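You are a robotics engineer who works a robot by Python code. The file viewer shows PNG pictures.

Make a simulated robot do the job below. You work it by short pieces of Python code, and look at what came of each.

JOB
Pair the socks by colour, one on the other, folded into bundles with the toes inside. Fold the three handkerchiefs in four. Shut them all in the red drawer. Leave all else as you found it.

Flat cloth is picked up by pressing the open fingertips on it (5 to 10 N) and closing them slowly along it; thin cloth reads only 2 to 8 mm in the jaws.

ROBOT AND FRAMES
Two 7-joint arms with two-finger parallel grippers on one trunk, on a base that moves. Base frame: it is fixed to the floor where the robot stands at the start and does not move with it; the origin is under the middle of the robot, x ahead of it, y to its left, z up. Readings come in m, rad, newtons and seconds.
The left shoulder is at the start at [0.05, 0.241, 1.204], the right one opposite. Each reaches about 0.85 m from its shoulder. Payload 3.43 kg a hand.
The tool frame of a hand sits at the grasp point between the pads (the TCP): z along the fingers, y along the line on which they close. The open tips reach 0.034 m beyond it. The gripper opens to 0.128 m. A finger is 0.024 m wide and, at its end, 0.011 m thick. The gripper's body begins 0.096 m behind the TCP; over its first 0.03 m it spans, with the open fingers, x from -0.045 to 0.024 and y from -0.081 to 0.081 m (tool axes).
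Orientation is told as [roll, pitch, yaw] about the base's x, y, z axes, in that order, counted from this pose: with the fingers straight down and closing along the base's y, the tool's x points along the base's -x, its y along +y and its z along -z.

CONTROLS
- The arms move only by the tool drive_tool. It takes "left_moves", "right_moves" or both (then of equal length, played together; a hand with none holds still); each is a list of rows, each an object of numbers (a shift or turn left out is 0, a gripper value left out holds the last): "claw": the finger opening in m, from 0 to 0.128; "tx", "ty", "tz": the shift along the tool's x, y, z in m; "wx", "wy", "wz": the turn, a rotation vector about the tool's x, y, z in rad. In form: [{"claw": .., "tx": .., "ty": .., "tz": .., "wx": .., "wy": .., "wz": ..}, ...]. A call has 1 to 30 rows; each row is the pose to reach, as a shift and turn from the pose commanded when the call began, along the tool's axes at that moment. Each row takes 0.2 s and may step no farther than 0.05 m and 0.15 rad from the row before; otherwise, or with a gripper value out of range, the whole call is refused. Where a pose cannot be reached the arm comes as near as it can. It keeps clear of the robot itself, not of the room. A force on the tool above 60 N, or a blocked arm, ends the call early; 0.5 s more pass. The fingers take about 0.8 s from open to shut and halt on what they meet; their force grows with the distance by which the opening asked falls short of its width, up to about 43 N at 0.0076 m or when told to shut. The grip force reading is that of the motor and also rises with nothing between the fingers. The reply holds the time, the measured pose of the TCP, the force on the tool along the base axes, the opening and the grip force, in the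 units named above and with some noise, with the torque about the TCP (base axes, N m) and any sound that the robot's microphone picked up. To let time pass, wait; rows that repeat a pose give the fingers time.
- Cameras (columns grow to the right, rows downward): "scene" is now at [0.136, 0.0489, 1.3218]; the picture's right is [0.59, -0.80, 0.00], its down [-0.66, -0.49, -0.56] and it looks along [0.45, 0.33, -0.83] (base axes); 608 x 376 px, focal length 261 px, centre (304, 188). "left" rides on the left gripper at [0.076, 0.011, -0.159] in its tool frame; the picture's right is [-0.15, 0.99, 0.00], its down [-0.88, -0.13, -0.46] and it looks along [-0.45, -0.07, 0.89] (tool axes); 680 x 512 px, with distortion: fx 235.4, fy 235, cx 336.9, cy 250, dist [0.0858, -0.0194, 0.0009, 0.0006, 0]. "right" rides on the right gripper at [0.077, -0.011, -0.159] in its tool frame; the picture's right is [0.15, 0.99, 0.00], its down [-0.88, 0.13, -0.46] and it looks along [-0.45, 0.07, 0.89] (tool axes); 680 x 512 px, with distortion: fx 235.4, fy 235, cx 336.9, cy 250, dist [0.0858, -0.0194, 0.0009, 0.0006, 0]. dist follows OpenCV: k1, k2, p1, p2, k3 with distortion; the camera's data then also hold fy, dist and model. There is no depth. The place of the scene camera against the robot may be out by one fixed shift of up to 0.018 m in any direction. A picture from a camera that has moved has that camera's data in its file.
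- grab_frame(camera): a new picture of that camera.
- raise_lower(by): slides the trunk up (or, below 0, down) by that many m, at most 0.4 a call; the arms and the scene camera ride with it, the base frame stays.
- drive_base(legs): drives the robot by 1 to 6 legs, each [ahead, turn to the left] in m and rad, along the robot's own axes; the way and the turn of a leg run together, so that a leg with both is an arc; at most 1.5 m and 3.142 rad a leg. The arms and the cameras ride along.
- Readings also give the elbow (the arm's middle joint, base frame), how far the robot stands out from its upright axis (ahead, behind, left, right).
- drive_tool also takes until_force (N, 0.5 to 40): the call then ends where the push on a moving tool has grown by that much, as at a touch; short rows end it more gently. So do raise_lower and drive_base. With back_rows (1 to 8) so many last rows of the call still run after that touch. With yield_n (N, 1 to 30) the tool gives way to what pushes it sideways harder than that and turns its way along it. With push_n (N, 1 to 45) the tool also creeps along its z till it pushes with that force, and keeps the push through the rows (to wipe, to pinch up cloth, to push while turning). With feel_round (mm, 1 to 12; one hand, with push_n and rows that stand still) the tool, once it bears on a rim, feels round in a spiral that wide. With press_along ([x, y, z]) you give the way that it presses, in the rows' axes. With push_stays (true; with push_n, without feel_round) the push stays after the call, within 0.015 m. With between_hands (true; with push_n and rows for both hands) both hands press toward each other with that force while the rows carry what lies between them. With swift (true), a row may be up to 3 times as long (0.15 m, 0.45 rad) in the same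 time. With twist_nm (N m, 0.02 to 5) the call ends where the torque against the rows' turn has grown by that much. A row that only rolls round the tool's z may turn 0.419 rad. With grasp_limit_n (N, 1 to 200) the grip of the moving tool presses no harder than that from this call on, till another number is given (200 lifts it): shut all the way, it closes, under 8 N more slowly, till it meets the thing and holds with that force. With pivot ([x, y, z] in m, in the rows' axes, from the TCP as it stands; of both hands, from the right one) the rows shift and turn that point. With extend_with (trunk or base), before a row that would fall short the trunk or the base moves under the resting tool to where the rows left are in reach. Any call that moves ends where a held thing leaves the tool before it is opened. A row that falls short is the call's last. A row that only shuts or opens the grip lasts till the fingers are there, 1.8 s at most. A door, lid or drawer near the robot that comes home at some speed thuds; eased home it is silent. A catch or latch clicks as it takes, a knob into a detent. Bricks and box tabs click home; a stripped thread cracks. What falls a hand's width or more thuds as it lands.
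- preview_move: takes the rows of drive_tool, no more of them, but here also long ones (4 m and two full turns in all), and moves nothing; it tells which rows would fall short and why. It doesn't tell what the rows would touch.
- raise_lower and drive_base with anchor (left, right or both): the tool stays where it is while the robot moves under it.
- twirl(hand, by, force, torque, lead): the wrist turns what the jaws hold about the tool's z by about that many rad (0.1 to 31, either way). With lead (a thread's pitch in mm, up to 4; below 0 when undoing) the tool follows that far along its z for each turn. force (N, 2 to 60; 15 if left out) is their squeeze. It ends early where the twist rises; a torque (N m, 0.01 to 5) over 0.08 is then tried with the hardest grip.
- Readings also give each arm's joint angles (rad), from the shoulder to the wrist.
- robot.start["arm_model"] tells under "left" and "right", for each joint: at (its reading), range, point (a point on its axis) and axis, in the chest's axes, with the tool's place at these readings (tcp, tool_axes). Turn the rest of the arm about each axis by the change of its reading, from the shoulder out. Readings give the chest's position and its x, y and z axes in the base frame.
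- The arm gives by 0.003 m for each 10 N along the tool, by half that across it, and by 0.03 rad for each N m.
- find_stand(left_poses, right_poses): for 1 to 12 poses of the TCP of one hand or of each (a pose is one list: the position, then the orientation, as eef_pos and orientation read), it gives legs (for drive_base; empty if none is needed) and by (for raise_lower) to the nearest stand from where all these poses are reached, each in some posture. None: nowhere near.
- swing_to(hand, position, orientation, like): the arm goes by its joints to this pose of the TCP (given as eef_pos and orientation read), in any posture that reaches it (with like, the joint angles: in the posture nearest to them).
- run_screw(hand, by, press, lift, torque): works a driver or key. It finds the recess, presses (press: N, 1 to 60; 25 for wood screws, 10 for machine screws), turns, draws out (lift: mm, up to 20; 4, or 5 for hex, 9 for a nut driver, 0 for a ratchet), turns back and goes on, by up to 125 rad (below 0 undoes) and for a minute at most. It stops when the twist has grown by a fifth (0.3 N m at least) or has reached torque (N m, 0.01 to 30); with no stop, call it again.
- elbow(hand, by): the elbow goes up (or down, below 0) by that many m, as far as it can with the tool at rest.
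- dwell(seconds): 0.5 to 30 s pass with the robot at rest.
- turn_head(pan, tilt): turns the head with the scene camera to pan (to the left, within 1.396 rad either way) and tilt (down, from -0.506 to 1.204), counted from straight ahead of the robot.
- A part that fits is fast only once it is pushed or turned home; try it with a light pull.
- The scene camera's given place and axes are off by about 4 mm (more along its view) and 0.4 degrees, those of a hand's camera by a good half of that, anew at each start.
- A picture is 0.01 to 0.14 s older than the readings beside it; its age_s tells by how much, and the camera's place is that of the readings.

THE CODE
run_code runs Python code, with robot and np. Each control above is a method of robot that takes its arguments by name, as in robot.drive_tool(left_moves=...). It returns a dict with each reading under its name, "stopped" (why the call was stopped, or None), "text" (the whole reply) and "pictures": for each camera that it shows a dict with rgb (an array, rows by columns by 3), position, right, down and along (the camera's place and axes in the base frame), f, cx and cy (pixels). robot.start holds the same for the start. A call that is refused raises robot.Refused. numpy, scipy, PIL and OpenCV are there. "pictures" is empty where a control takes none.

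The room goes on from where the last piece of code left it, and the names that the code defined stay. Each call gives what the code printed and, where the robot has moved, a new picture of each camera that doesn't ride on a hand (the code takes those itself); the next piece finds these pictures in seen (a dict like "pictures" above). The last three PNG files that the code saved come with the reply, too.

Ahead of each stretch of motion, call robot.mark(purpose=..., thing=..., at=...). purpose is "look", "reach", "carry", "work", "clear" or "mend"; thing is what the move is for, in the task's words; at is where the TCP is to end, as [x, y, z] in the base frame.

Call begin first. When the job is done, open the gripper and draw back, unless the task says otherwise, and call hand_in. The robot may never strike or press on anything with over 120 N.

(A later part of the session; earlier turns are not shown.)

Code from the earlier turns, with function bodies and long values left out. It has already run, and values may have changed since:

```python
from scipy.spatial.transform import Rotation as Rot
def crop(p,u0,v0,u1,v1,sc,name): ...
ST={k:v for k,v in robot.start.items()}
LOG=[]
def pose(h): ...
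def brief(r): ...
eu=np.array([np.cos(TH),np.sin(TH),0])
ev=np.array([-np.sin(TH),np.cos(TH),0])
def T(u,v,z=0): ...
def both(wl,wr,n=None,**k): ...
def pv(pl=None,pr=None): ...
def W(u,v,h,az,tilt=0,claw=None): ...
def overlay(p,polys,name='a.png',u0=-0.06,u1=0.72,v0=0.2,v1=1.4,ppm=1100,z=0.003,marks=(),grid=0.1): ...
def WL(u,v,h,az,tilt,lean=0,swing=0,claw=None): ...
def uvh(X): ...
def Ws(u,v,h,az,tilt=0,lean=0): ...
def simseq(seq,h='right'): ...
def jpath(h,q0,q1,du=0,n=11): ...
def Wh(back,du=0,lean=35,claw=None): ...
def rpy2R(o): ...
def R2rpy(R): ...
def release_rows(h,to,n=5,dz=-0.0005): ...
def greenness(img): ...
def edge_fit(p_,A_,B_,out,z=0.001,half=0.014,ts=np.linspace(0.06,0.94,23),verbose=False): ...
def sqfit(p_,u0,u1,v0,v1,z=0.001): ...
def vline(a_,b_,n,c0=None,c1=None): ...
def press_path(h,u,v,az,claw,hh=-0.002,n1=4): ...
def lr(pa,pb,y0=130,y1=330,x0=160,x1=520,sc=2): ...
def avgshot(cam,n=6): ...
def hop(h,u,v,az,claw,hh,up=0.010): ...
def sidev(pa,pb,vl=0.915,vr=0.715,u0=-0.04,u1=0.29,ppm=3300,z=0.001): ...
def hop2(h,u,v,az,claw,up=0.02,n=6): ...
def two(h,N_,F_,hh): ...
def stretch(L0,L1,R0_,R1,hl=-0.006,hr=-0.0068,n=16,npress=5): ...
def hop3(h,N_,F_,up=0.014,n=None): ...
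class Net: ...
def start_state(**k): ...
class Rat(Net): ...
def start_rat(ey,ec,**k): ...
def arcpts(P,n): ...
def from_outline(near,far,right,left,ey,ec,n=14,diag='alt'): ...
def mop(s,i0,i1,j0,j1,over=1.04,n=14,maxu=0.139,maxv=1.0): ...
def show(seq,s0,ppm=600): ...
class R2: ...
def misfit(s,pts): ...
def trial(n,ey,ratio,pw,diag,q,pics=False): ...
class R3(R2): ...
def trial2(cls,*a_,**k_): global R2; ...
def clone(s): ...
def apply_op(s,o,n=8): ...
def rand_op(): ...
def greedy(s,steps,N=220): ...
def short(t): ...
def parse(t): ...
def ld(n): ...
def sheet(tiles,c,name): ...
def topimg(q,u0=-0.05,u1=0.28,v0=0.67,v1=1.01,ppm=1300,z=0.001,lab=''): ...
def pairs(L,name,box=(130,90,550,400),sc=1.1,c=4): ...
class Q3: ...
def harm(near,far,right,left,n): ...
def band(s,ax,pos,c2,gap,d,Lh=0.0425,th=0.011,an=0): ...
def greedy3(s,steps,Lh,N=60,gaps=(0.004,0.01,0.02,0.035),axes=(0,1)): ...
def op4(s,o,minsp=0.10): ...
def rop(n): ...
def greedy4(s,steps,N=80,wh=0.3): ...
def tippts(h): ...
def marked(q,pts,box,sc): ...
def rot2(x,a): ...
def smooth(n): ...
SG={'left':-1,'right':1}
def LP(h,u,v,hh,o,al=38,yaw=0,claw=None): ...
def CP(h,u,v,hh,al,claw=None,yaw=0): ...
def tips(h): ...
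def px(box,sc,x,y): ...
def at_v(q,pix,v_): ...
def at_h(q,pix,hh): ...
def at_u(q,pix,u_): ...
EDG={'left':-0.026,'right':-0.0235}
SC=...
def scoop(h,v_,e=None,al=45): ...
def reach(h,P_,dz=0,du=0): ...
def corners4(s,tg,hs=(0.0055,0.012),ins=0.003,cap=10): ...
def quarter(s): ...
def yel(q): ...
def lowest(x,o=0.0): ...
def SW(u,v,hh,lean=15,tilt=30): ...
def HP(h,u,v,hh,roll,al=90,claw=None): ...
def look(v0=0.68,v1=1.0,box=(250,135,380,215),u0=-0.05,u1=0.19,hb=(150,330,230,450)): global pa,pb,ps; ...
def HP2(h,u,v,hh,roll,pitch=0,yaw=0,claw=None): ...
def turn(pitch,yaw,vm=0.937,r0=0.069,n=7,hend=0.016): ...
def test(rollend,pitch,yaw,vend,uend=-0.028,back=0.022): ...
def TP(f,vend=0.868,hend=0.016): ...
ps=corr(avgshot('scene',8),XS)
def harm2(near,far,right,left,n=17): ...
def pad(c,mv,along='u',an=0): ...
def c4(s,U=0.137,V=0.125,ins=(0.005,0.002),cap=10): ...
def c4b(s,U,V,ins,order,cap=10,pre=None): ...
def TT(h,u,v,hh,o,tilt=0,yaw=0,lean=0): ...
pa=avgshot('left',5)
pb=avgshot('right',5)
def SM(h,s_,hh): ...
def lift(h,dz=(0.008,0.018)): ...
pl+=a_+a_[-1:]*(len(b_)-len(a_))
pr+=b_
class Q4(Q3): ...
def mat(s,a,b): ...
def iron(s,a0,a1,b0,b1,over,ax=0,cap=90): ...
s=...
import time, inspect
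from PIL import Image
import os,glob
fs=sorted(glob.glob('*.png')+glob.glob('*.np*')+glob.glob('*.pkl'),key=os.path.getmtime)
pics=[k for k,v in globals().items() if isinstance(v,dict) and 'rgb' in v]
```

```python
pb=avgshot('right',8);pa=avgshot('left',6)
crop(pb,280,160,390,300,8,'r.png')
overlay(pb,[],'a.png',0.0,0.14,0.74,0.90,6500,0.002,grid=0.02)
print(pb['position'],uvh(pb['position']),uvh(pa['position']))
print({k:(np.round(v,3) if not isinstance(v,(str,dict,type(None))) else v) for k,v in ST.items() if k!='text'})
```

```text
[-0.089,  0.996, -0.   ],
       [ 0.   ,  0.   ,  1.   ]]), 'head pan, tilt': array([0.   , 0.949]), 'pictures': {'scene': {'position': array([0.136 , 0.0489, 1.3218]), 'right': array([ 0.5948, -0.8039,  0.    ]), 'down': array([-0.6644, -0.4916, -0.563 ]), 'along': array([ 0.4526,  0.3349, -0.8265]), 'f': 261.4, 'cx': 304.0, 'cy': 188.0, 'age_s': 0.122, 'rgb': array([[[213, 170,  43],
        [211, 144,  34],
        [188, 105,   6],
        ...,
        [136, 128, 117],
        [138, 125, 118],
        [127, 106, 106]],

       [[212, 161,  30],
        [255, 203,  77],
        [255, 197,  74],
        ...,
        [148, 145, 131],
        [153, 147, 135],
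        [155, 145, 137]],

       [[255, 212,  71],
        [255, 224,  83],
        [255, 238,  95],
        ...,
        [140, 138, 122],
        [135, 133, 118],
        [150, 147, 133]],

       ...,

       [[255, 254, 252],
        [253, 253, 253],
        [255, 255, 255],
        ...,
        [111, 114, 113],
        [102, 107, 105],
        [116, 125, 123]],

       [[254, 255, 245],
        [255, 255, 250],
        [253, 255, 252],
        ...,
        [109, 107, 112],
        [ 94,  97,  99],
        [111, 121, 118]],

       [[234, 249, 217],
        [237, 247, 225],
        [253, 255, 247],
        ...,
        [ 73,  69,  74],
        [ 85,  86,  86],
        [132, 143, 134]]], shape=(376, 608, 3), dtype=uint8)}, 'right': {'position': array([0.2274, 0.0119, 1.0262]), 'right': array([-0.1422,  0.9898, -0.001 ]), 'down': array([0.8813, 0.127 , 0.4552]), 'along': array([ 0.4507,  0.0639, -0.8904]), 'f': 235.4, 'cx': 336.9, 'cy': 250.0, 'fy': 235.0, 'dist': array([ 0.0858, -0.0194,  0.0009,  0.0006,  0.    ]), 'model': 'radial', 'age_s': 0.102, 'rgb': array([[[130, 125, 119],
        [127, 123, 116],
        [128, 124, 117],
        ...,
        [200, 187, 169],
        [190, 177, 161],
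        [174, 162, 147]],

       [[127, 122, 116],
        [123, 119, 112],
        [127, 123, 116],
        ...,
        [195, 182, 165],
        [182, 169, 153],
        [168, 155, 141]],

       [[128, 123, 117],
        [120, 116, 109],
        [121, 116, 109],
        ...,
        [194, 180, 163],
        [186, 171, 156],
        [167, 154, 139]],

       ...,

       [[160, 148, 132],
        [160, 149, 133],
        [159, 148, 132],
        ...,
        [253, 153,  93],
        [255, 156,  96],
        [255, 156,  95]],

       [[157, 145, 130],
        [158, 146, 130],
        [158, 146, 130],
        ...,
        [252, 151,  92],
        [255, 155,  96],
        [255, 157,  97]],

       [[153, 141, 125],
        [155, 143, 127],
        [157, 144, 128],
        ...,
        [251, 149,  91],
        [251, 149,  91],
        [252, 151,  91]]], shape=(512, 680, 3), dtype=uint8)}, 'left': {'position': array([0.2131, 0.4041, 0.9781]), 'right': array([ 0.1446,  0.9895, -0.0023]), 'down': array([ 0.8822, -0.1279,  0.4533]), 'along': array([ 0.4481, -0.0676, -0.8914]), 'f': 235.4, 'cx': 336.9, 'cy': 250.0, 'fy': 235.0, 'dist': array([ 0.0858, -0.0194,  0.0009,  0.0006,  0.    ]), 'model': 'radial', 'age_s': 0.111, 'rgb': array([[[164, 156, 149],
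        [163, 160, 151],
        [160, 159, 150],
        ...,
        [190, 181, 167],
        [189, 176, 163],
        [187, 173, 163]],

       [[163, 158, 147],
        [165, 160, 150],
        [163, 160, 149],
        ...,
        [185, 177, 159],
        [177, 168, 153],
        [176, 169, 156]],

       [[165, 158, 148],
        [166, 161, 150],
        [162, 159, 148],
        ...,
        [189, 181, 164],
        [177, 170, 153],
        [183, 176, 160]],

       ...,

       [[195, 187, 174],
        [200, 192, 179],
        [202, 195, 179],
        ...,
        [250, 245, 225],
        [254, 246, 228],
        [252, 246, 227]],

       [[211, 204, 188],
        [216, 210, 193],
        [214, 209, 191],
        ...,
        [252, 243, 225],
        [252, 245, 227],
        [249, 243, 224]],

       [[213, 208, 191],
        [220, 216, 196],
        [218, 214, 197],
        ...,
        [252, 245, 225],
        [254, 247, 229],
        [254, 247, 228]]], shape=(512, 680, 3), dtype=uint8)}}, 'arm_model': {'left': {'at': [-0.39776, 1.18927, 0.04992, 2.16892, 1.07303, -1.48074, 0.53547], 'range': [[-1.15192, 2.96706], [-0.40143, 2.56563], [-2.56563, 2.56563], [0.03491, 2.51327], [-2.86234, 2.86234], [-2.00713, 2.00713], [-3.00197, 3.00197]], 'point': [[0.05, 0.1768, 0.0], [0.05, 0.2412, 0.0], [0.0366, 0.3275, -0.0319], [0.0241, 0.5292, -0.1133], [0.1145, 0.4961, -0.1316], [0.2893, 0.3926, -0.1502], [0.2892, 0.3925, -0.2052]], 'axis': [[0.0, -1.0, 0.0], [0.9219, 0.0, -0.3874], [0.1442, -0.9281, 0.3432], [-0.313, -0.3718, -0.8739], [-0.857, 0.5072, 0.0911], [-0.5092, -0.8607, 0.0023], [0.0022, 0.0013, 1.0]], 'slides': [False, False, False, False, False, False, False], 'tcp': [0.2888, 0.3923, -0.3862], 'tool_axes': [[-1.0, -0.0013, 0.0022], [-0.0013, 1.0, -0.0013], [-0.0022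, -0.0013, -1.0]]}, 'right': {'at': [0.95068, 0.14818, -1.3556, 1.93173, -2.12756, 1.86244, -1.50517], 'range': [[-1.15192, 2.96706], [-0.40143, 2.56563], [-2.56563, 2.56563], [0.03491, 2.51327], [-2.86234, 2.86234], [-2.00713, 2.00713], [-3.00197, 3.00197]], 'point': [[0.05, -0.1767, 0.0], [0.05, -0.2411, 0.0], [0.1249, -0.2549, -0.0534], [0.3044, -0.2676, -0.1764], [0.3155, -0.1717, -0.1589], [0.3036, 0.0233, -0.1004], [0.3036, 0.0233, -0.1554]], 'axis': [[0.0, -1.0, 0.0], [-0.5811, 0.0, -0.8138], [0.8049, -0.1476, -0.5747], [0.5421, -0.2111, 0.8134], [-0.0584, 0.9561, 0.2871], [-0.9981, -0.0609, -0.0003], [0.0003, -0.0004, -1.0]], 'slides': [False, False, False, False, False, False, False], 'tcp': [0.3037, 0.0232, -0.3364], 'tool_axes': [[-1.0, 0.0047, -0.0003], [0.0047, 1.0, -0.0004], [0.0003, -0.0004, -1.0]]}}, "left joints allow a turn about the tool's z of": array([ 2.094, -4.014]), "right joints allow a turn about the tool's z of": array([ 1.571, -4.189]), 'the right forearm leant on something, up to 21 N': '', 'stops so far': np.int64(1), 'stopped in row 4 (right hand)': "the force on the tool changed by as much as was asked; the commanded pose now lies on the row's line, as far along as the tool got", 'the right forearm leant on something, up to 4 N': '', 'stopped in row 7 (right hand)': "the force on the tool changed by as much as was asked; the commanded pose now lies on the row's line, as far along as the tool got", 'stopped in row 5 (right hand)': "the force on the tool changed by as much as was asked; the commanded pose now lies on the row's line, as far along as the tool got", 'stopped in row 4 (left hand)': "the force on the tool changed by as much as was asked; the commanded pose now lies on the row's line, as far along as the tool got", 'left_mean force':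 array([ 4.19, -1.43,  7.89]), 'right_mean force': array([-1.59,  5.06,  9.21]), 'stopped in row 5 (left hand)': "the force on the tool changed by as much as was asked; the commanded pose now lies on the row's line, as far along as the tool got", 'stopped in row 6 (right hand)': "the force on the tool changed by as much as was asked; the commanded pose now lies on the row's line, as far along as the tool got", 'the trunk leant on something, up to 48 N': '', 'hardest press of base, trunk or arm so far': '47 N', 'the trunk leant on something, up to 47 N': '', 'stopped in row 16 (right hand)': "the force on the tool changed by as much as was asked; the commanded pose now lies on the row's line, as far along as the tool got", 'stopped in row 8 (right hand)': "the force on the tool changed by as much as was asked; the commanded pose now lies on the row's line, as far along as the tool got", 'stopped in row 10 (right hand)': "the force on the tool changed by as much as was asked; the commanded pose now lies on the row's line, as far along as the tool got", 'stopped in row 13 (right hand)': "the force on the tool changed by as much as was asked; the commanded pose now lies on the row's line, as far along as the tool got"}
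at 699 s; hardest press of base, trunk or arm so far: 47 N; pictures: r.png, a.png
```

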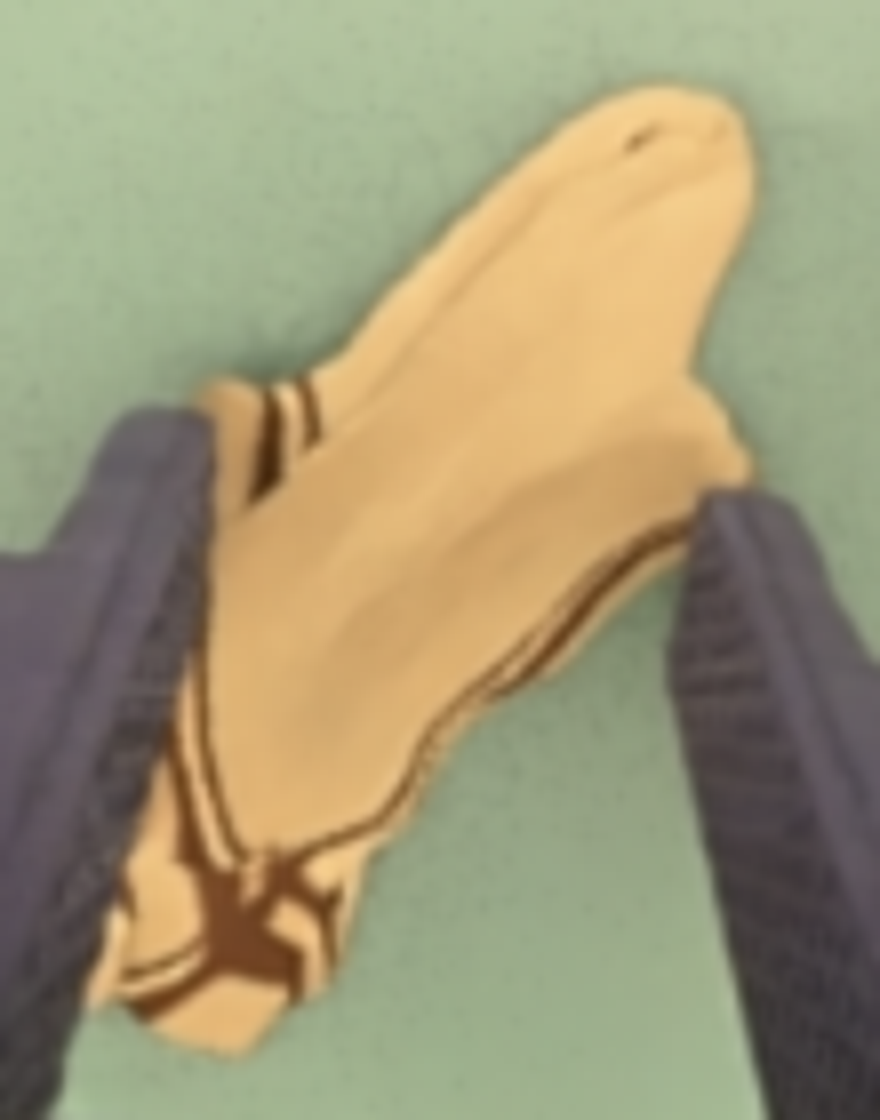

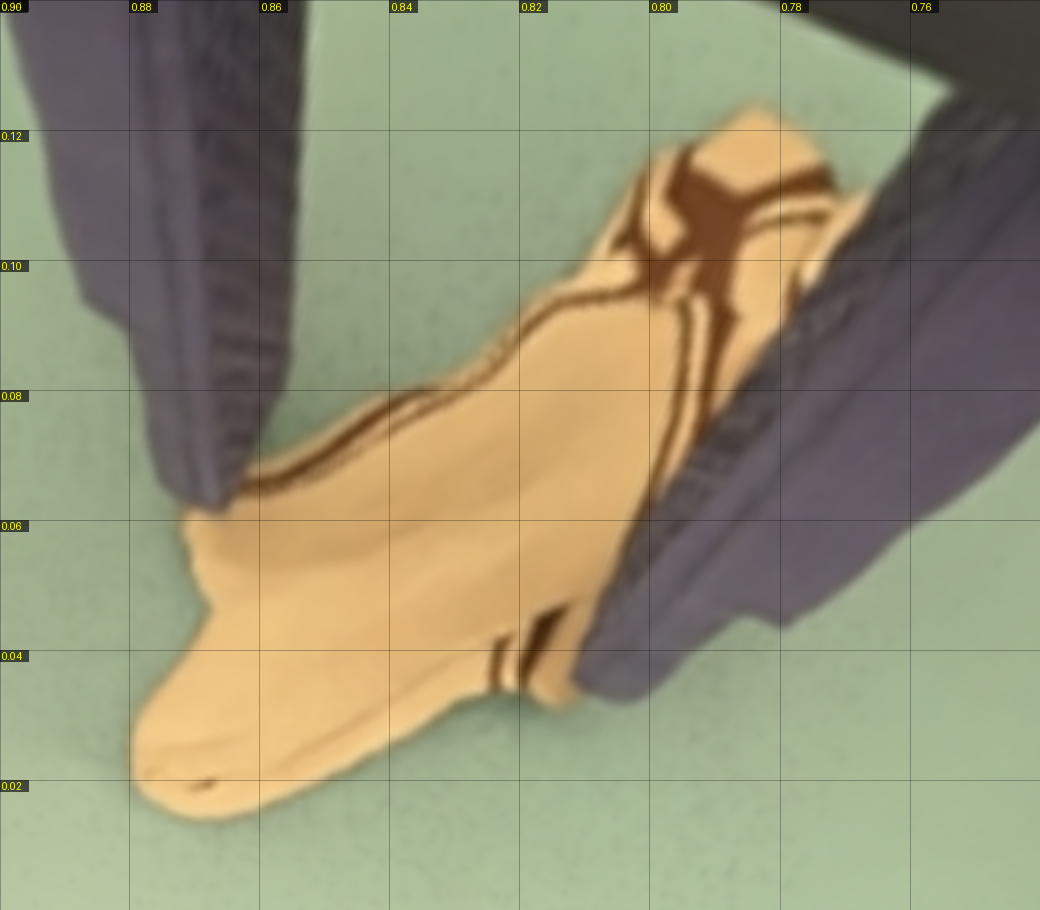

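```python
def coons(b0,b1,l0,l1,nu,nv):
    # b0: a=0 side (nv pts), b1: a=end side, l0: b=0 side (nu pts), l1: b=end side
    def rs(P,n):
        P=np.array(P,float);d=np.r_[0,np.cumsum(np.linalg.norm(np.diff(P,axis=0),axis=1))];t=np.linspace(0,d[-1],n);return np.c_[np.interp(t,d,P[:,0]),np.interp(t,d,P[:,1])]
    b0,b1,l0,l1=rs(b0,nv),rs(b1,nv),rs(l0,nu),rs(l1,nu);x=np.linspace(0,1,nu)[:,None,None];y=np.linspace(0,1,nv)[None,:,None]
    return (1-x)*b0[None]+x*b1[None]+(1-y)*l0[:,None]+y*l1[:,None]-((1-x)*(1-y)*b0[0]+(1-x)*y*b0[-1]+x*(1-y)*b1[0]+x*y*b1[-1])
Kq=(0.12,0.785);W1q=(0.063,0.873);Cq=(0.014,0.873);W2q=(0.033,0.812)
Gq=coons([W2q,(0.028,0.835),Cq],[Kq,(0.098,0.808),(0.082,0.828),(0.07,0.855),W1q],[W2q,(0.07,0.792),(0.10,0.775),Kq],[Cq,W1q],13,13)
Gm=Gq[:,::-1].copy();Gm[...,1]=2*0.873-Gm[...,1];Gh=np.concatenate([Gq,Gm[:,1:]],1)
print(s.ey,s.ratio,s.floor,s.kmax,s.nu,s.nv)
def mk(G,Lu,Lv):
    t=Q4(G,Lu,Lv,ey=s.ey,ratio=s.ratio,floor=s.floor);t.kmax=s.kmax
    for k_ in range(3): t.step(np.zeros(0,int),np.zeros((0,2)),iso=0.02,its=3)
    return t
def iron2(t,a0,a1,b0,b1,ou,ov,cap):
    P=np.array([mat(t,a,b) for a,b in((a0,b0),(a1,b0),(a0,b1),(a1,b1))]);c=P.mean(0);Lu,Lv=t.M.max(0);U=min((a1-a0)*Lu*ou,0.139);V=(b1-b0)*Lv*ov
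    Q=c+np.array([(-U/2,-V/2),(U/2,-V/2),(-U/2,V/2),(U/2,V/2)]);t.op([pad(p_,q_-p_,'u') for p_,q_ in zip(P,Q)],cap=cap);return U,V
H1=mk(Gh,0.1325,0.265);ims=[];t0=time.time()
for cap in(25,50,100):
    row=[H1.img(0.32,300,'start')]
    for ov in(0.95,1.05):
        t=H1.copy();U,V=iron2(t,0.12,0.85,0.09,0.91,ov+0.05,ov,cap);row.append(t.img(0.32,300,'cap%d ov%.2f U%.3f V%.3f'%(cap,ov,U,V)))
        U,V=iron2(t,0.07,0.92,0.05,0.95,ov+0.1,ov+0.05,cap);row.append(t.img(0.32,300,'2nd U%.3f V%.3f'%(U,V)))
    ims.append(np.concatenate(row,1))
Image.fromarray(np.concatenate(ims,0)).save('sim.png');print(time.time()-t0)
```

```text
0.03 25 0.3 4.0 23 23
1.0182068347930908
at 699 s; hardest press of base, trunk or arm so far: 47 N; pictures: sim.png
```

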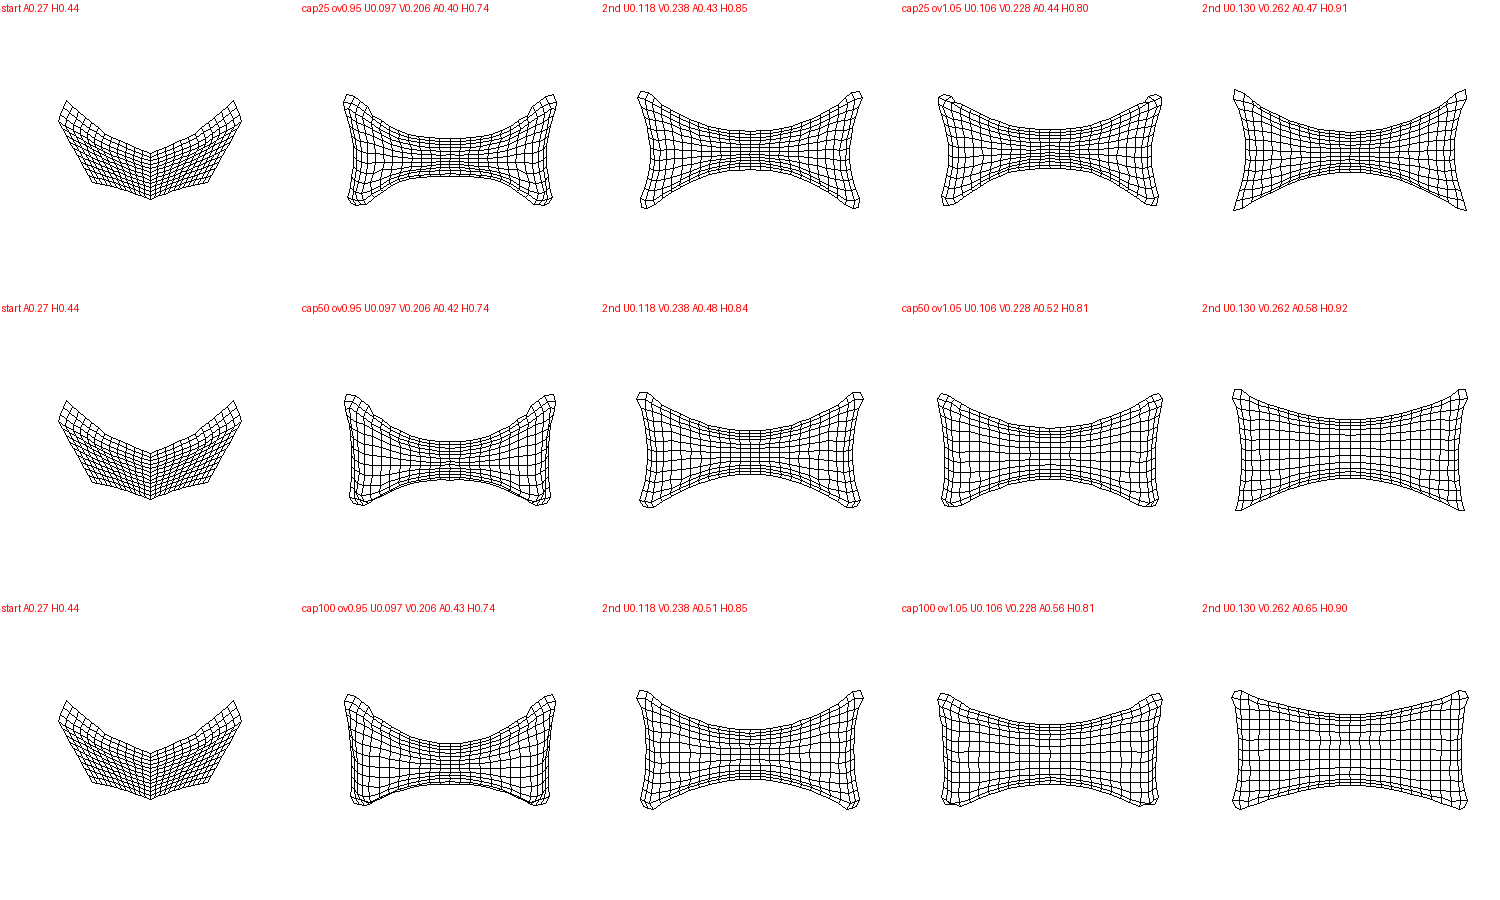

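```python
ims=[]
for cap in(25,50):
    t=H1.copy();row=[]
    for (a0,a1,b0,b1,ou,ov) in [(0.12,0.85,0.09,0.91,1.0,0.9),(0.07,0.92,0.05,0.5,1.1,1.08),(0.07,0.92,0.5,0.95,1.1,1.08),(0.07,0.92,0.05,0.5,1.1,1.08),(0.07,0.92,0.3,0.7,1.1,1.05)]:
        U,V=iron2(t,a0,a1,b0,b1,ou,ov,cap);row.append(t.img(0.32,300,'cap%d U%.3f V%.3f'%(cap,U,V)))
    ims.append(np.concatenate(row,1))
Q1=mk(Gq,0.1325,0.1325)
for cap in(12,25):
    t=Q1.copy();row=[t.img(0.2,300,'4-layer')]
    for (a0,a1,b0,b1,ou,ov) in [(0.15,0.85,0.15,0.85,1.0,0.95),(0.1,0.9,0.1,0.9,1.05,1.05),(0.07,0.93,0.08,0.92,1.1,1.1),(0.07,0.93,0.08,0.92,1.15,1.15)]:
        U,V=iron2(t,a0,a1,b0,b1,ou,ov,cap);row.append(t.img(0.2,300,'cap%d U%.3f V%.3f'%(cap,U,V)))
    ims.append(np.concatenate(row,1))
Image.fromarray(np.concatenate(ims,0)).save('sim.png')
```

```text
at 699 s; hardest press of base, trunk or arm so far: 47 N; pictures: sim.png
```

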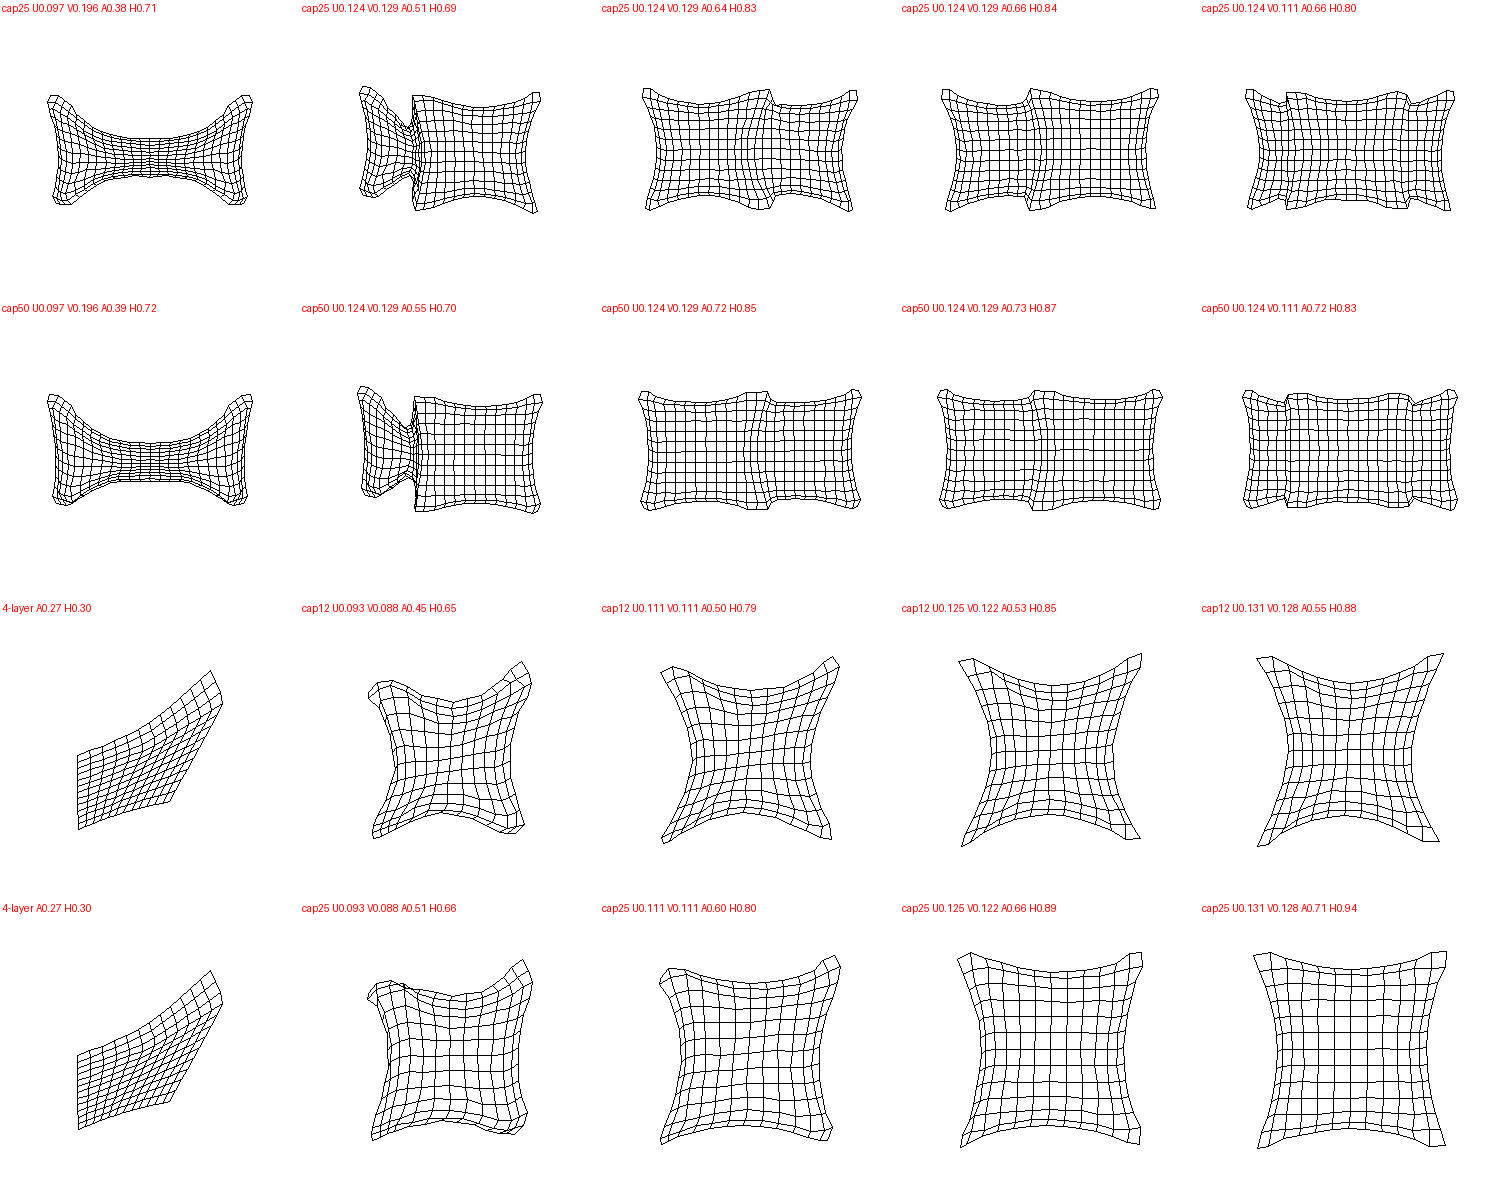

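```python
for t_ in LOG[-7:]:
    print((t_ or '')[:1500].replace('\n',' | '));print('--')
Image.open('ab.png').save('a.png')
print([k for k in ST if 'torque' in k or 'force' in k][:12])
```

```text
left_mean force: [0.23, -1.06, 0.66] | left_ft_torque: [-0.51, -0.17, 0.19] | left_opening: 0.0022 | left_gripper_force: 24.1 | left_joint angles: [0.675, 0.534, -2.037, 1.583, -1.004, -1.637, 0.682] | left_elbow: [0.194, 1.24, 0.984] | right_eef_pos: [0.508, 0.9018, 0.8147] | right_orientation: [-0.005, 0.002, 1.651] | right_force: [3.0, -1.1, 6.1] | right_mean force: [2.93, -1.1, 6.08] | right_ft_torque: [0.26, 0.26, -0.13] | right_opening: 0.0 | right_gripper_force: 33.1 | right_joint angles: [1.388, 0.023, -1.827, 1.112, 1.513, -1.257, -0.44] | right_elbow: [0.387, 0.642, 1.144] | left joints allow a turn about the tool's z of: [3.84, -2.443] | trunk travel left (down, up): [-0.377, 0.024] | robot x, y, heading: [0.0128, 0.8409, 0.087] | stands out: [0.56, 0.28, 0.46, 0.3] | chest position: [0.0137, 0.8389, 1.2054] | chest axes: [[0.996, 0.0894, 0.0003], [-0.0894, 0.996, 0.0001], [-0.0003, -0.0001, 1.0]] | head pan, tilt: [0.0, 0.949] | hardest press of base, trunk or arm so far: 47 N | stops so far: 1
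--
clock: 663.5 | left_eef_pos: [0.4492, 0.9214, 0.8336] | left_orientation: [-1.564, 1.011, 1.656] | left_force: [0.9, -1.7, 1.0] | left_ft_torque: [-0.63, -0.03, 0.37] | left_opening: 0.0022 | left_gripper_force: 23.9 | left_joint angles: [0.737, 0.274, -2.005, 1.63, -0.866, -1.745, -1.688] | left_elbow: [0.233, 1.167, 0.976] | right_eef_pos: [0.5691, 0.8311, 0.8563] | right_orientation: [0.003, -0.002, 1.658] | right_force: [1.6, 0.0, 2.4] | right_ft_torque: [0.0, 0.34, 0.03] | right_opening: 0.0389 | right_gripper_force: 0.0 | right_joint angles: [1.464, 0.164, -1.794, 1.054, 1.602, -1.312, -0.67] | right_elbow: [0.394, 0.6, 1.169] | left joints allow a turn about the tool's z of: [1.745, -4.887] | right joints allow a turn about the tool's z of: [3.665, -2.269] | trunk travel left (down, up): [-0.377, 0.024] | robot x, y, heading: [0.0128, 0.8409, 0.087] | stands out: [0.62, 0.28, 0.37, 0.34] | chest position: [0.0139, 0.839, 1.2061] | chest axes: [[0.996, 0.0895, 0.0], [-0.0895, 0.996, -0.0001], [0.0, 0.0, 1.0]] | head pan, tilt: [0.0, 0.949] | hardest press of base, trunk or arm so far: 47 N | stops so far: 1
--
clock: 666.8 | left_eef_pos: [0.45, 0.9006, 0.7933] | left_orientation: [-1.567, 0.52, 1.658] | left_force: [1.2, -1.4, 1.1] | left_ft_torque: [-0.39, 0.03, 0.28] | left_opening: 0.0022 | left_gripper_force: 23.7 | left_joint angles: [0.681, 0.154, -2.035, 1.405, -0.845, -1.723, -2.08] | left_elbow: [0.226, 1.13, 0.961] | right_eef_pos: [0.569, 0.8312, 0.8562] | right_orientation: [0.003, -0.002, 1.658] | right_force: [1.8, -0.6, 2.3] | right_ft_torque: [0.15, 0.32, 0.07] | right_opening: 0.0389 | right_gripper_force: 0.0 | right_joint angles: [1.464, 0.162, -1.794, 1.054, 1.6, -1.311, -0.67] | right_elbow: [0.394, 0.6, 1.169] | left joints allow a turn about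 the tool's z of: [1.222, -5.236] | trunk travel left (down, up): [-0.377, 0.024] | robot x, y, heading: [0.0128, 0.8409, 0.087] | stands out: [0.62, 0.28, 0.34, 0.34] | chest position: [0.0139, 0.839, 1.2066] | chest axes: [[0.996, 0.0894, 0.0], [-0.0894, 0.996, -0.0001], [0.0, 0.0001, 1.0]] | head pan, tilt: [0.0, 0.949] | hardest press of base, trunk or arm so far: 47 N | stops so far: 1
--
clock: 674.4 | left_eef_pos: [0.4231, 0.9408, 0.8252] | left_orientation: [1.574, 1.484, -1.484] | left_force: [0.0, -3.9, 0.8] | left_ft_torque: [-0.49, -0.11, 0.74] | left_opening: 0.0259 | left_gripper_force: 0.3 | left_joint angles: [0.55, 0.38, -1.848, 1.67, -1.072, -1.66, -1.107] | left_elbow: [0.182, 1.194, 0.952] | right_eef_pos: [0.5963, 0.8446, 0.8154] | right_orientation: [0.0, -0.003, 1.651] | right_force: [-0.1, -0.7, 4.9] | right_ft_torque: [0.19, 0.32, 0.02] | right_opening: 0.0 | right_gripper_force: 33.4 | right_joint angles: [1.363, 0.002, -1.78, 0.707, 1.595, -1.276, -0.838] | right_elbow: [0.385, 0.649, 1.138] | left joints allow a turn about the tool's z of: [2.094, -4.189] | right joints allow a turn about the tool's z of: [3.84, -2.094] | trunk travel left (down, up): [-0.377, 0.024] | robot x, y, heading: [0.0128, 0.8409, 0.087] | stands out: [0.65, 0.28, 0.4, 0.29] | chest position: [0.0135, 0.8389, 1.206] | chest axes: [[0.996, 0.0894, 0.0005], [-0.0894, 0.996, 0.0], [-0.0005, 0.0, 1.0]] | head pan, tilt: [0.0, 0.949] | hardest press of base, trunk or arm so far: 47 N | stops so far: 1
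--
clock: 679.2 | left_eef_pos: [0.5592, 0.9289, 0.8388] | left_orientation: [0.002, -0.138, -1.491] | left_force: [-0.1, 0.8, 0.8] | left_ft_torque: [-0.29, -0.19, 0.18] | left_opening: 0.0202 | left_gripper_force: 0.1 | left_joint angles: [0.888, 0.01, -0.682, 1.07, 0.646, -1.714, -0.96] | left_elbow: [0.292, 1.096, 1.023] | right_eef_pos: [0.5688, 0.848, 0.8372] | right_orientation: [-0.002, -0.136, 1.655] | right_force: [1.8, -1.2, 2.0] | right_ft_torque: [0.25, 0.3, 0.14] | right_opening: 0.022 | right_gripper_force: 0.1 | right_joint angles: [1.4, 0.197, -1.747, 1.054, 1.618, -1.201, -0.716] | right_elbow: [0.391, 0.589, 1.151] | left joints allow a turn about the tool's z of: [2.269, -2.618] | right joints allow a turn about the tool's z of: [3.665, -2.269] | trunk travel left (down, up): [-0.377, 0.024] | robot x, y, heading: [0.0128, 0.8409, 0.087] | stands out: [0.62, 0.28, 0.3, 0.35] | chest position: [0.0139, 0.8391, 1.2066] | chest axes: [[0.996, 0.0895, 0.0], [-0.0895, 0.996, -0.0001], [0.0, 0.0001, 1.0]] | head pan, tilt: [0.0, 0.949] | hardest press of base, trunk or arm so far: 47 N | stops so far: 1
--
clock: 693.8 | left_eef_pos: [0.5639, 0.9233, 0.8164] | left_orientation: [0.0, -0.016, -1.485] | left_force: [4.2, -1.5, 8.0] | left_mean force: [4.19, -1.43, 7.89] | left_ft_torque: [-0.12, 0.21, 0.16] | left_opening: 0.0526 | left_gripper_force: 0.1 | left_joint angles: [0.937, -0.072, -0.759, 0.899, 0.569, -1.676, -0.948] | left_elbow: [0.301, 1.071, 1.035] | right_eef_pos: [0.5716, 0.8422, 0.8158] | right_orientation: [0.002, -0.148, 1.66] | right_force: [-1.7, 5.3, 9.3] | right_mean force: [-1.59, 5.06, 9.21] | right_ft_torque: [-0.15, -0.28, 0.23] | right_opening: 0.058 | right_gripper_force: 0.1 | right_joint angles: [1.36, 0.194, -1.754, 1.004, 1.621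, -1.166, -0.77] | right_elbow: [0.388, 0.59, 1.138] | left joints allow a turn about the tool's z of: [2.094, -2.443] | right joints allow a turn about the tool's z of: [2.793, -2.094] | trunk travel left (down, up): [-0.377, 0.024] | robot x, y, heading: [0.0128, 0.8409, 0.087] | stands out: [0.62, 0.28, 0.3, 0.35] | chest position: [0.0128, 0.8391, 1.2058] | chest axes: [[0.996, 0.0895, 0.0013], [-0.0895, 0.996, -0.0003], [-0.0013, 0.0001, 1.0]] | head pan, tilt: [0.0, 0.949] | hardest press of base, trunk or arm so far: 47 N | stops so far: 1
--
clock: 699.3 | left_eef_pos: [0.5494, 1.0616, 0.8602] | left_orientation: [-0.002, 0.012, -1.487] | left_force: [0.7, -0.9, 0.4] | left_ft_torque: [0.18, 0.09, 0.14] | left_opening: 0.0497 | left_gripper_force: 0.2 | left_joint angles: [0.883, 0.25, -0.658, 1.237, 0.661, -1.868, -1.056] | left_elbow: [0.28, 1.17, 1.026] | right_eef_pos: [0.567, 0.8804, 0.8388] | right_orientation: [-0.014, 0.005, -0.361] | right_force: [2.9, -1.4, 2.7] | right_ft_torque: [0.22, 0.31, 0.05] | right_opening: 0.0518 | right_gripper_force: 0.1 | right_joint angles: [1.419, -0.026, -1.805, 0.831, 1.614, -1.314, 1.318] | right_elbow: [0.387, 0.658, 1.154] | left joints allow a turn about the tool's z of: [2.094, -4.014] | right joints allow a turn about the tool's z of: [1.571, -4.189] | trunk travel left (down, up): [-0.377, 0.024] | robot x, y, heading: [0.0128, 0.8409, 0.087] | stands out: [0.62, 0.28, 0.38, 0.29] | chest position: [0.014, 0.839, 1.206] | chest axes: [[0.996, 0.0894, 0.0], [-0.0894, 0.996, -0.0001], [0.0, 0.0001, 1.0]] | head pan, tilt: [0.0, 0.949] | hardest press of base, trunk or arm so far: 47 N | stops so far: 1
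--
['left_force', 'left_ft_torque', 'left_gripper_force', 'right_force', 'right_ft_torque', 'right_gripper_force', 'left_mean force', 'right_mean force']
at 699 s; hardest press of base, trunk or arm so far: 47 N; pictures: a.png
```

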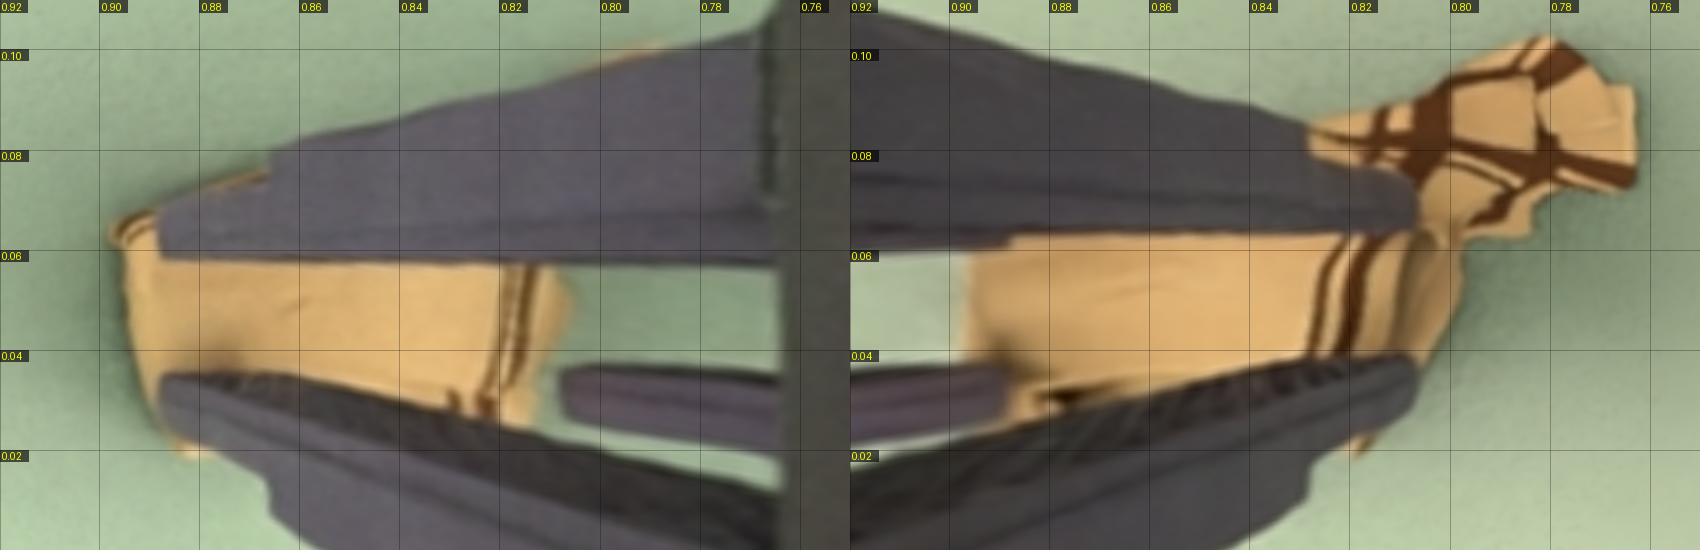

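```python
def op5(t,pads,cap=25,n=None):
    """pads: (centre, angle of closing axis from u, move, half sizes)"""
    n=n or max(3,int(max(np.linalg.norm(p_[2]) for p_ in pads)/0.0015))
    for i in range(n):
        idx=[];D=[];C=[]
        for c,an,mv,hs in pads:
            mv=np.array(mv,float);x=t.X-(np.array(c)+mv*i/n);ca,sa=np.cos(an),np.sin(an);q=np.maximum(abs(x@[ca,sa])-hs[0],abs(x@[-sa,ca])-hs[1]);ii=np.where(q<=0.001)[0]
            if not len(ii) and q.min()<0.005: ii=np.array([q.argmin()])
            idx+=list(ii);D+=[mv/n]*len(ii);C+=[cap/max(1,len(ii))]*len(ii)
        if not idx: break
        t.step(np.array(idx),np.array(D),np.array(C))
    for k_ in range(8): t.step(np.zeros(0,int),np.zeros((0,2)),iso=0.02,its=3)
PS=(0.0055,0.012)
def sq4(t,ins,side,cap):
    P=np.array([mat(t,a,b) for a,b in((ins,ins),(1-ins,ins),(ins,1-ins),(1-ins,1-ins))]);c=P.mean(0);Q=np.array([(-1,-1),(1,-1),(-1,1),(1,1)])*side/2
    H=(P-c).T@Q;an=np.arctan2(H[1,0]-H[0,1],H[0,0]+H[1,1]);Q=c+np.array([rot2(q,an) for q in Q]);op5(t,[(p_,an,q_-p_,PS) for p_,q_ in zip(P,Q)],cap)
w1=np.array((0.060,0.861));w2=np.array((0.046,0.816));ax=(w1-w2)/np.linalg.norm(w1-w2);an=np.arctan2(ax[1],ax[0]);mid=(w1+w2)/2;nrm=np.array([ax[1],-ax[0]])
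cC=np.array((0.022,0.868));cK=np.array((0.102,0.79));ims=[]
for mode in('none','C','K'):
    t=Q1.copy();row=[t.img(0.2,300,mode)];half=0.066
    pads=[(w1,an,mid+ax*half-w1,PS),(w2,an,mid-ax*half-w2,PS)]
    if mode=='C': pads.append((cC,0,mid-nrm*0.07-cC,(0.005,0.005)))
    if mode=='K': pads.append((cK,0,mid+nrm*0.075-cK,(0.005,0.005)))
    op5(t,pads,25);row.append(t.img(0.2,300,'spread'))
    for ins,side in((0.12,0.108),(0.08,0.124),(0.07,0.132)):
        sq4(t,ins,side,25);row.append(t.img(0.2,300,'4pad %.3f'%side))
    ims.append(np.concatenate(row,1))
Image.fromarray(np.concatenate(ims,0)).save('sim.png')
```

```text
at 699 s; hardest press of base, trunk or arm so far: 47 N; pictures: sim.png
```

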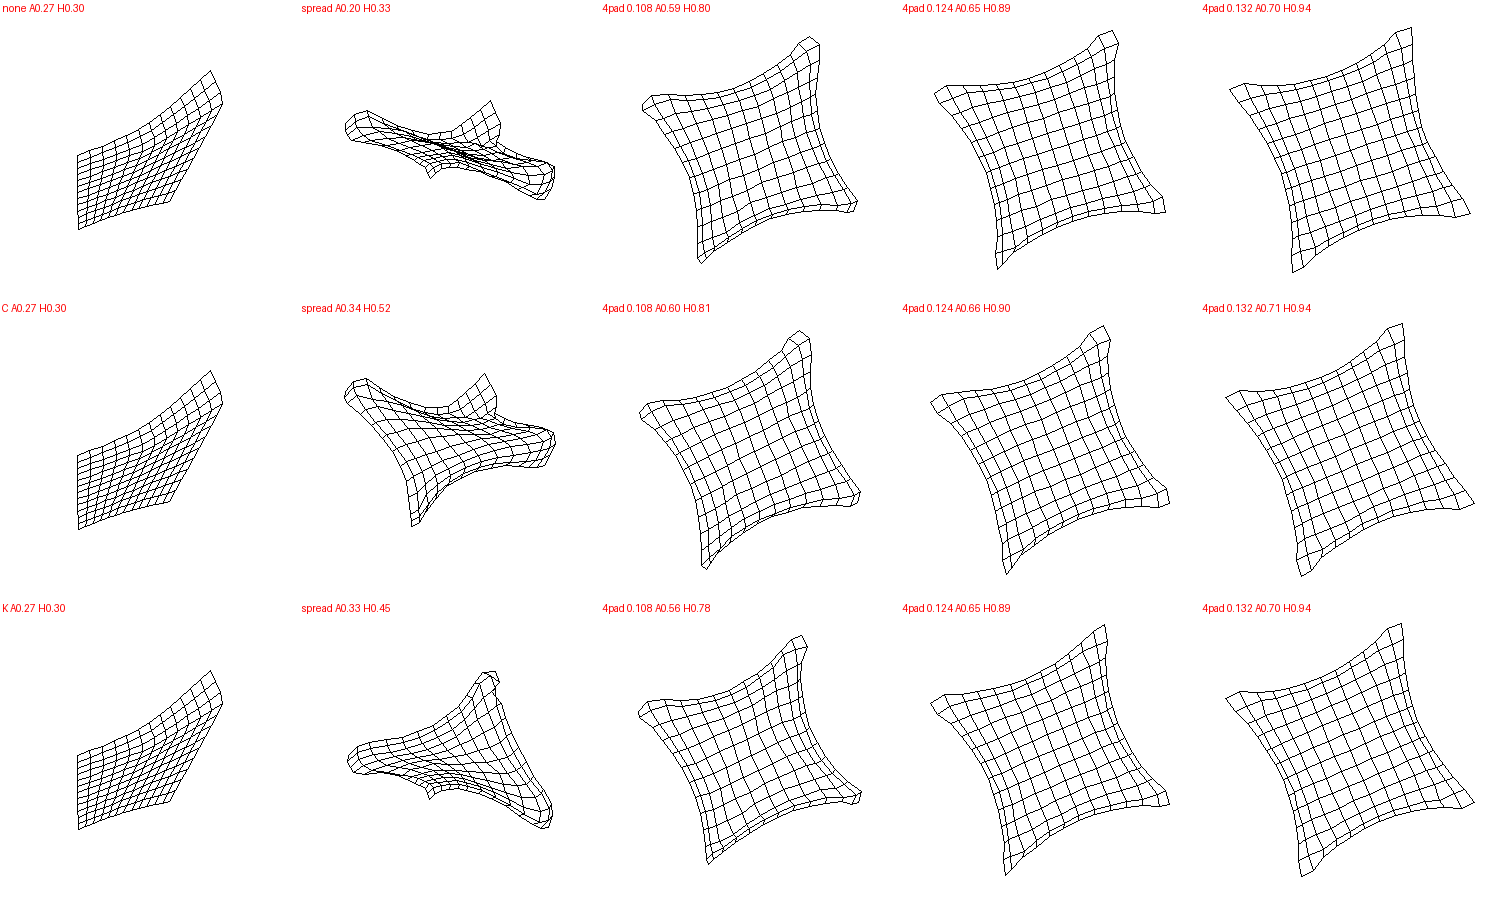

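```python
def TE(h,near,far,hh,tilt,lean=0):
    """the outer (lowest) edges of the two fingertips at near and far (u,v)"""
    near=np.array(near,float);far=np.array(far,float);d=far-near;o=min(np.linalg.norm(d)-0.011,0.128);yaw=np.degrees(np.arctan2(d[1],d[0]))
    x=WL(0,0,0,SG[h]*90+yaw,tilt,0,claw=o);R_=x[1]
    if lean:
        axis=np.cross((d[0]*eu+d[1]*ev)/np.linalg.norm(d),[0,0,1.]);R_=Rot.from_rotvec(axis*np.radians(lean)).as_matrix()@R_   # lean>0 lifts the far finger
    m=(near+far)/2;sx=0.012 if tilt>=0 else -0.012
    return (T(m[0],m[1],hh)-R_@[sx,0,0.034],R_,o)
def edges(h):
    p_,R_=pose(h);o=ST[h+'_opening']/2+0.0055;e=[uvh(p_+R_@[0.012,s_*o,0.034]) for s_ in(1,-1)];e.sort(key=lambda q:q[0]);return np.round(e,4)
P0={'left':[(0.027,0.866),(0.056,0.860)],'right':[(0.056,0.814),(0.098,0.793)]}
for h in P0:
    x=TE(h,*P0[h],0.0,35);print(h,x[2],[uvh(x[0]+x[1]@[a,b,0.034]).round(4) for a in(0.012,-0.012) for b in(-x[2]/2-0.0055,x[2]/2+0.0055)],uvh(x[0]-x[1][:,2]*0.15).round(3),reach(h,x))
wl=[TE('left',(0.03,0.93),(0.07,0.925),0.035,20),TE('left',*P0['left'],0.012,35)]
wr=[W(0.065,0.815,0.035,20,5,0.045),TE('right',*P0['right'],0.012,35)]
pl,pr=both(wl,wr);pv(pl,pr)
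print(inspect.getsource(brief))
```

```text
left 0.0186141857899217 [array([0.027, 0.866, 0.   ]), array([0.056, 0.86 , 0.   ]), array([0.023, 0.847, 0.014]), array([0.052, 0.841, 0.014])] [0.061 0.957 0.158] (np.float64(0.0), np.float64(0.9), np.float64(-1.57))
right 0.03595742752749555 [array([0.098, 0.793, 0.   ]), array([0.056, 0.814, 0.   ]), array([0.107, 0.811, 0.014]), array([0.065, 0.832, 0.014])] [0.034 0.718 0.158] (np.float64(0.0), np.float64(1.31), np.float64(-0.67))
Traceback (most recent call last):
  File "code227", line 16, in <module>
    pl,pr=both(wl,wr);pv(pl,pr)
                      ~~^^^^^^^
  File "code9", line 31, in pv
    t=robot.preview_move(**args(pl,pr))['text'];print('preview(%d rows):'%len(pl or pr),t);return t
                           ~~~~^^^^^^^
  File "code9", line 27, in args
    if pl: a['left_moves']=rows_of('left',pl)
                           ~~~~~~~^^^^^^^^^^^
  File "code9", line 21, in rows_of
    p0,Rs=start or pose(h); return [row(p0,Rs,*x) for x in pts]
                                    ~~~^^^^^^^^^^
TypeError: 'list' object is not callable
at 699 s; hardest press of base, trunk or arm so far: 47 N; pictures: none, as the robot has not moved
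```

```python
import linecache,ast
def _defs():
    out={}
    for i in range(1,228):
        src=''.join(linecache.getlines('code%d'%i))
        if not src: continue
        try: tr=ast.parse(src)
        except Exception: continue
        for nd in tr.body:
            if isinstance(nd,ast.FunctionDef): out[nd.name]=(i,ast.get_source_segment(src,nd))
    return out
DEFS=_defs()
bad=[n for n in DEFS if not callable(globals().get(n))];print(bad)
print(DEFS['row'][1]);exec(DEFS['row'][1],globals())
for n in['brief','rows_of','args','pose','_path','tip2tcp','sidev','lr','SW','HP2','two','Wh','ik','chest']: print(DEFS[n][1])
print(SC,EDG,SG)
```

```text
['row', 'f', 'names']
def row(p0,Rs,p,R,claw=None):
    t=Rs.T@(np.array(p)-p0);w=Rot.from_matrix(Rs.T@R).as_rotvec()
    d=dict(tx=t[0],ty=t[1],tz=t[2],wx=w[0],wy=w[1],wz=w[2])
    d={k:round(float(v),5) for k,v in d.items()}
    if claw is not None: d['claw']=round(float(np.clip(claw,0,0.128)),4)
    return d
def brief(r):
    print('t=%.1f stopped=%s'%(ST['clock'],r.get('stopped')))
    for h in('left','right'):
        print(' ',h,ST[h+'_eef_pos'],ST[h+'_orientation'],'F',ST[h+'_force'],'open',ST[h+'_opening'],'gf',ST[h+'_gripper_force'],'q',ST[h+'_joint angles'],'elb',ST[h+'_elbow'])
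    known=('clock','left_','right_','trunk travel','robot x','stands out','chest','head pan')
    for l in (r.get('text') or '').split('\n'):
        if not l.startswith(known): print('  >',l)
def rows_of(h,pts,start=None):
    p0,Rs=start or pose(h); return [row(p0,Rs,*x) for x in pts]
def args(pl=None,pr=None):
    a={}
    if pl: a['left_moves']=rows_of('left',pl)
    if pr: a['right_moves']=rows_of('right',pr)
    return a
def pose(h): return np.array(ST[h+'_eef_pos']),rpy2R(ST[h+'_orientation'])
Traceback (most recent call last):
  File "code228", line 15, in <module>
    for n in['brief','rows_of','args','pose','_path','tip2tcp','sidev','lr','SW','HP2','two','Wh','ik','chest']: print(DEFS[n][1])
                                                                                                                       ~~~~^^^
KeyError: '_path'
at 699 s; hardest press of base, trunk or arm so far: 47 N; pictures: none, as the robot has not moved
```

```python
for n in['tip2tcp','sidev','lr','SW','HP2','two','Wh','chest']: print(DEFS[n][1])
print(SC,EDG,SG)
pl,pr=both(wl,wr);pv(pl,pr)
```

```text
[(-0.016, -0.018, 0.041), (-0.01, -0.014, 0.036), (-0.008, -0.009, 0.028), (-0.007, -0.004, 0.02), (-0.005, 0.0, 0.012), (-0.003, 0.004, 0.004), (-0.002, 0.005, 0.0)] {'left': -0.026, 'right': -0.0235} {'left': -1, 'right': 1}
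preview(18 rows): every row is in reach
at 699 s; hardest press of base, trunk or arm so far: 47 N; pictures: scene
```

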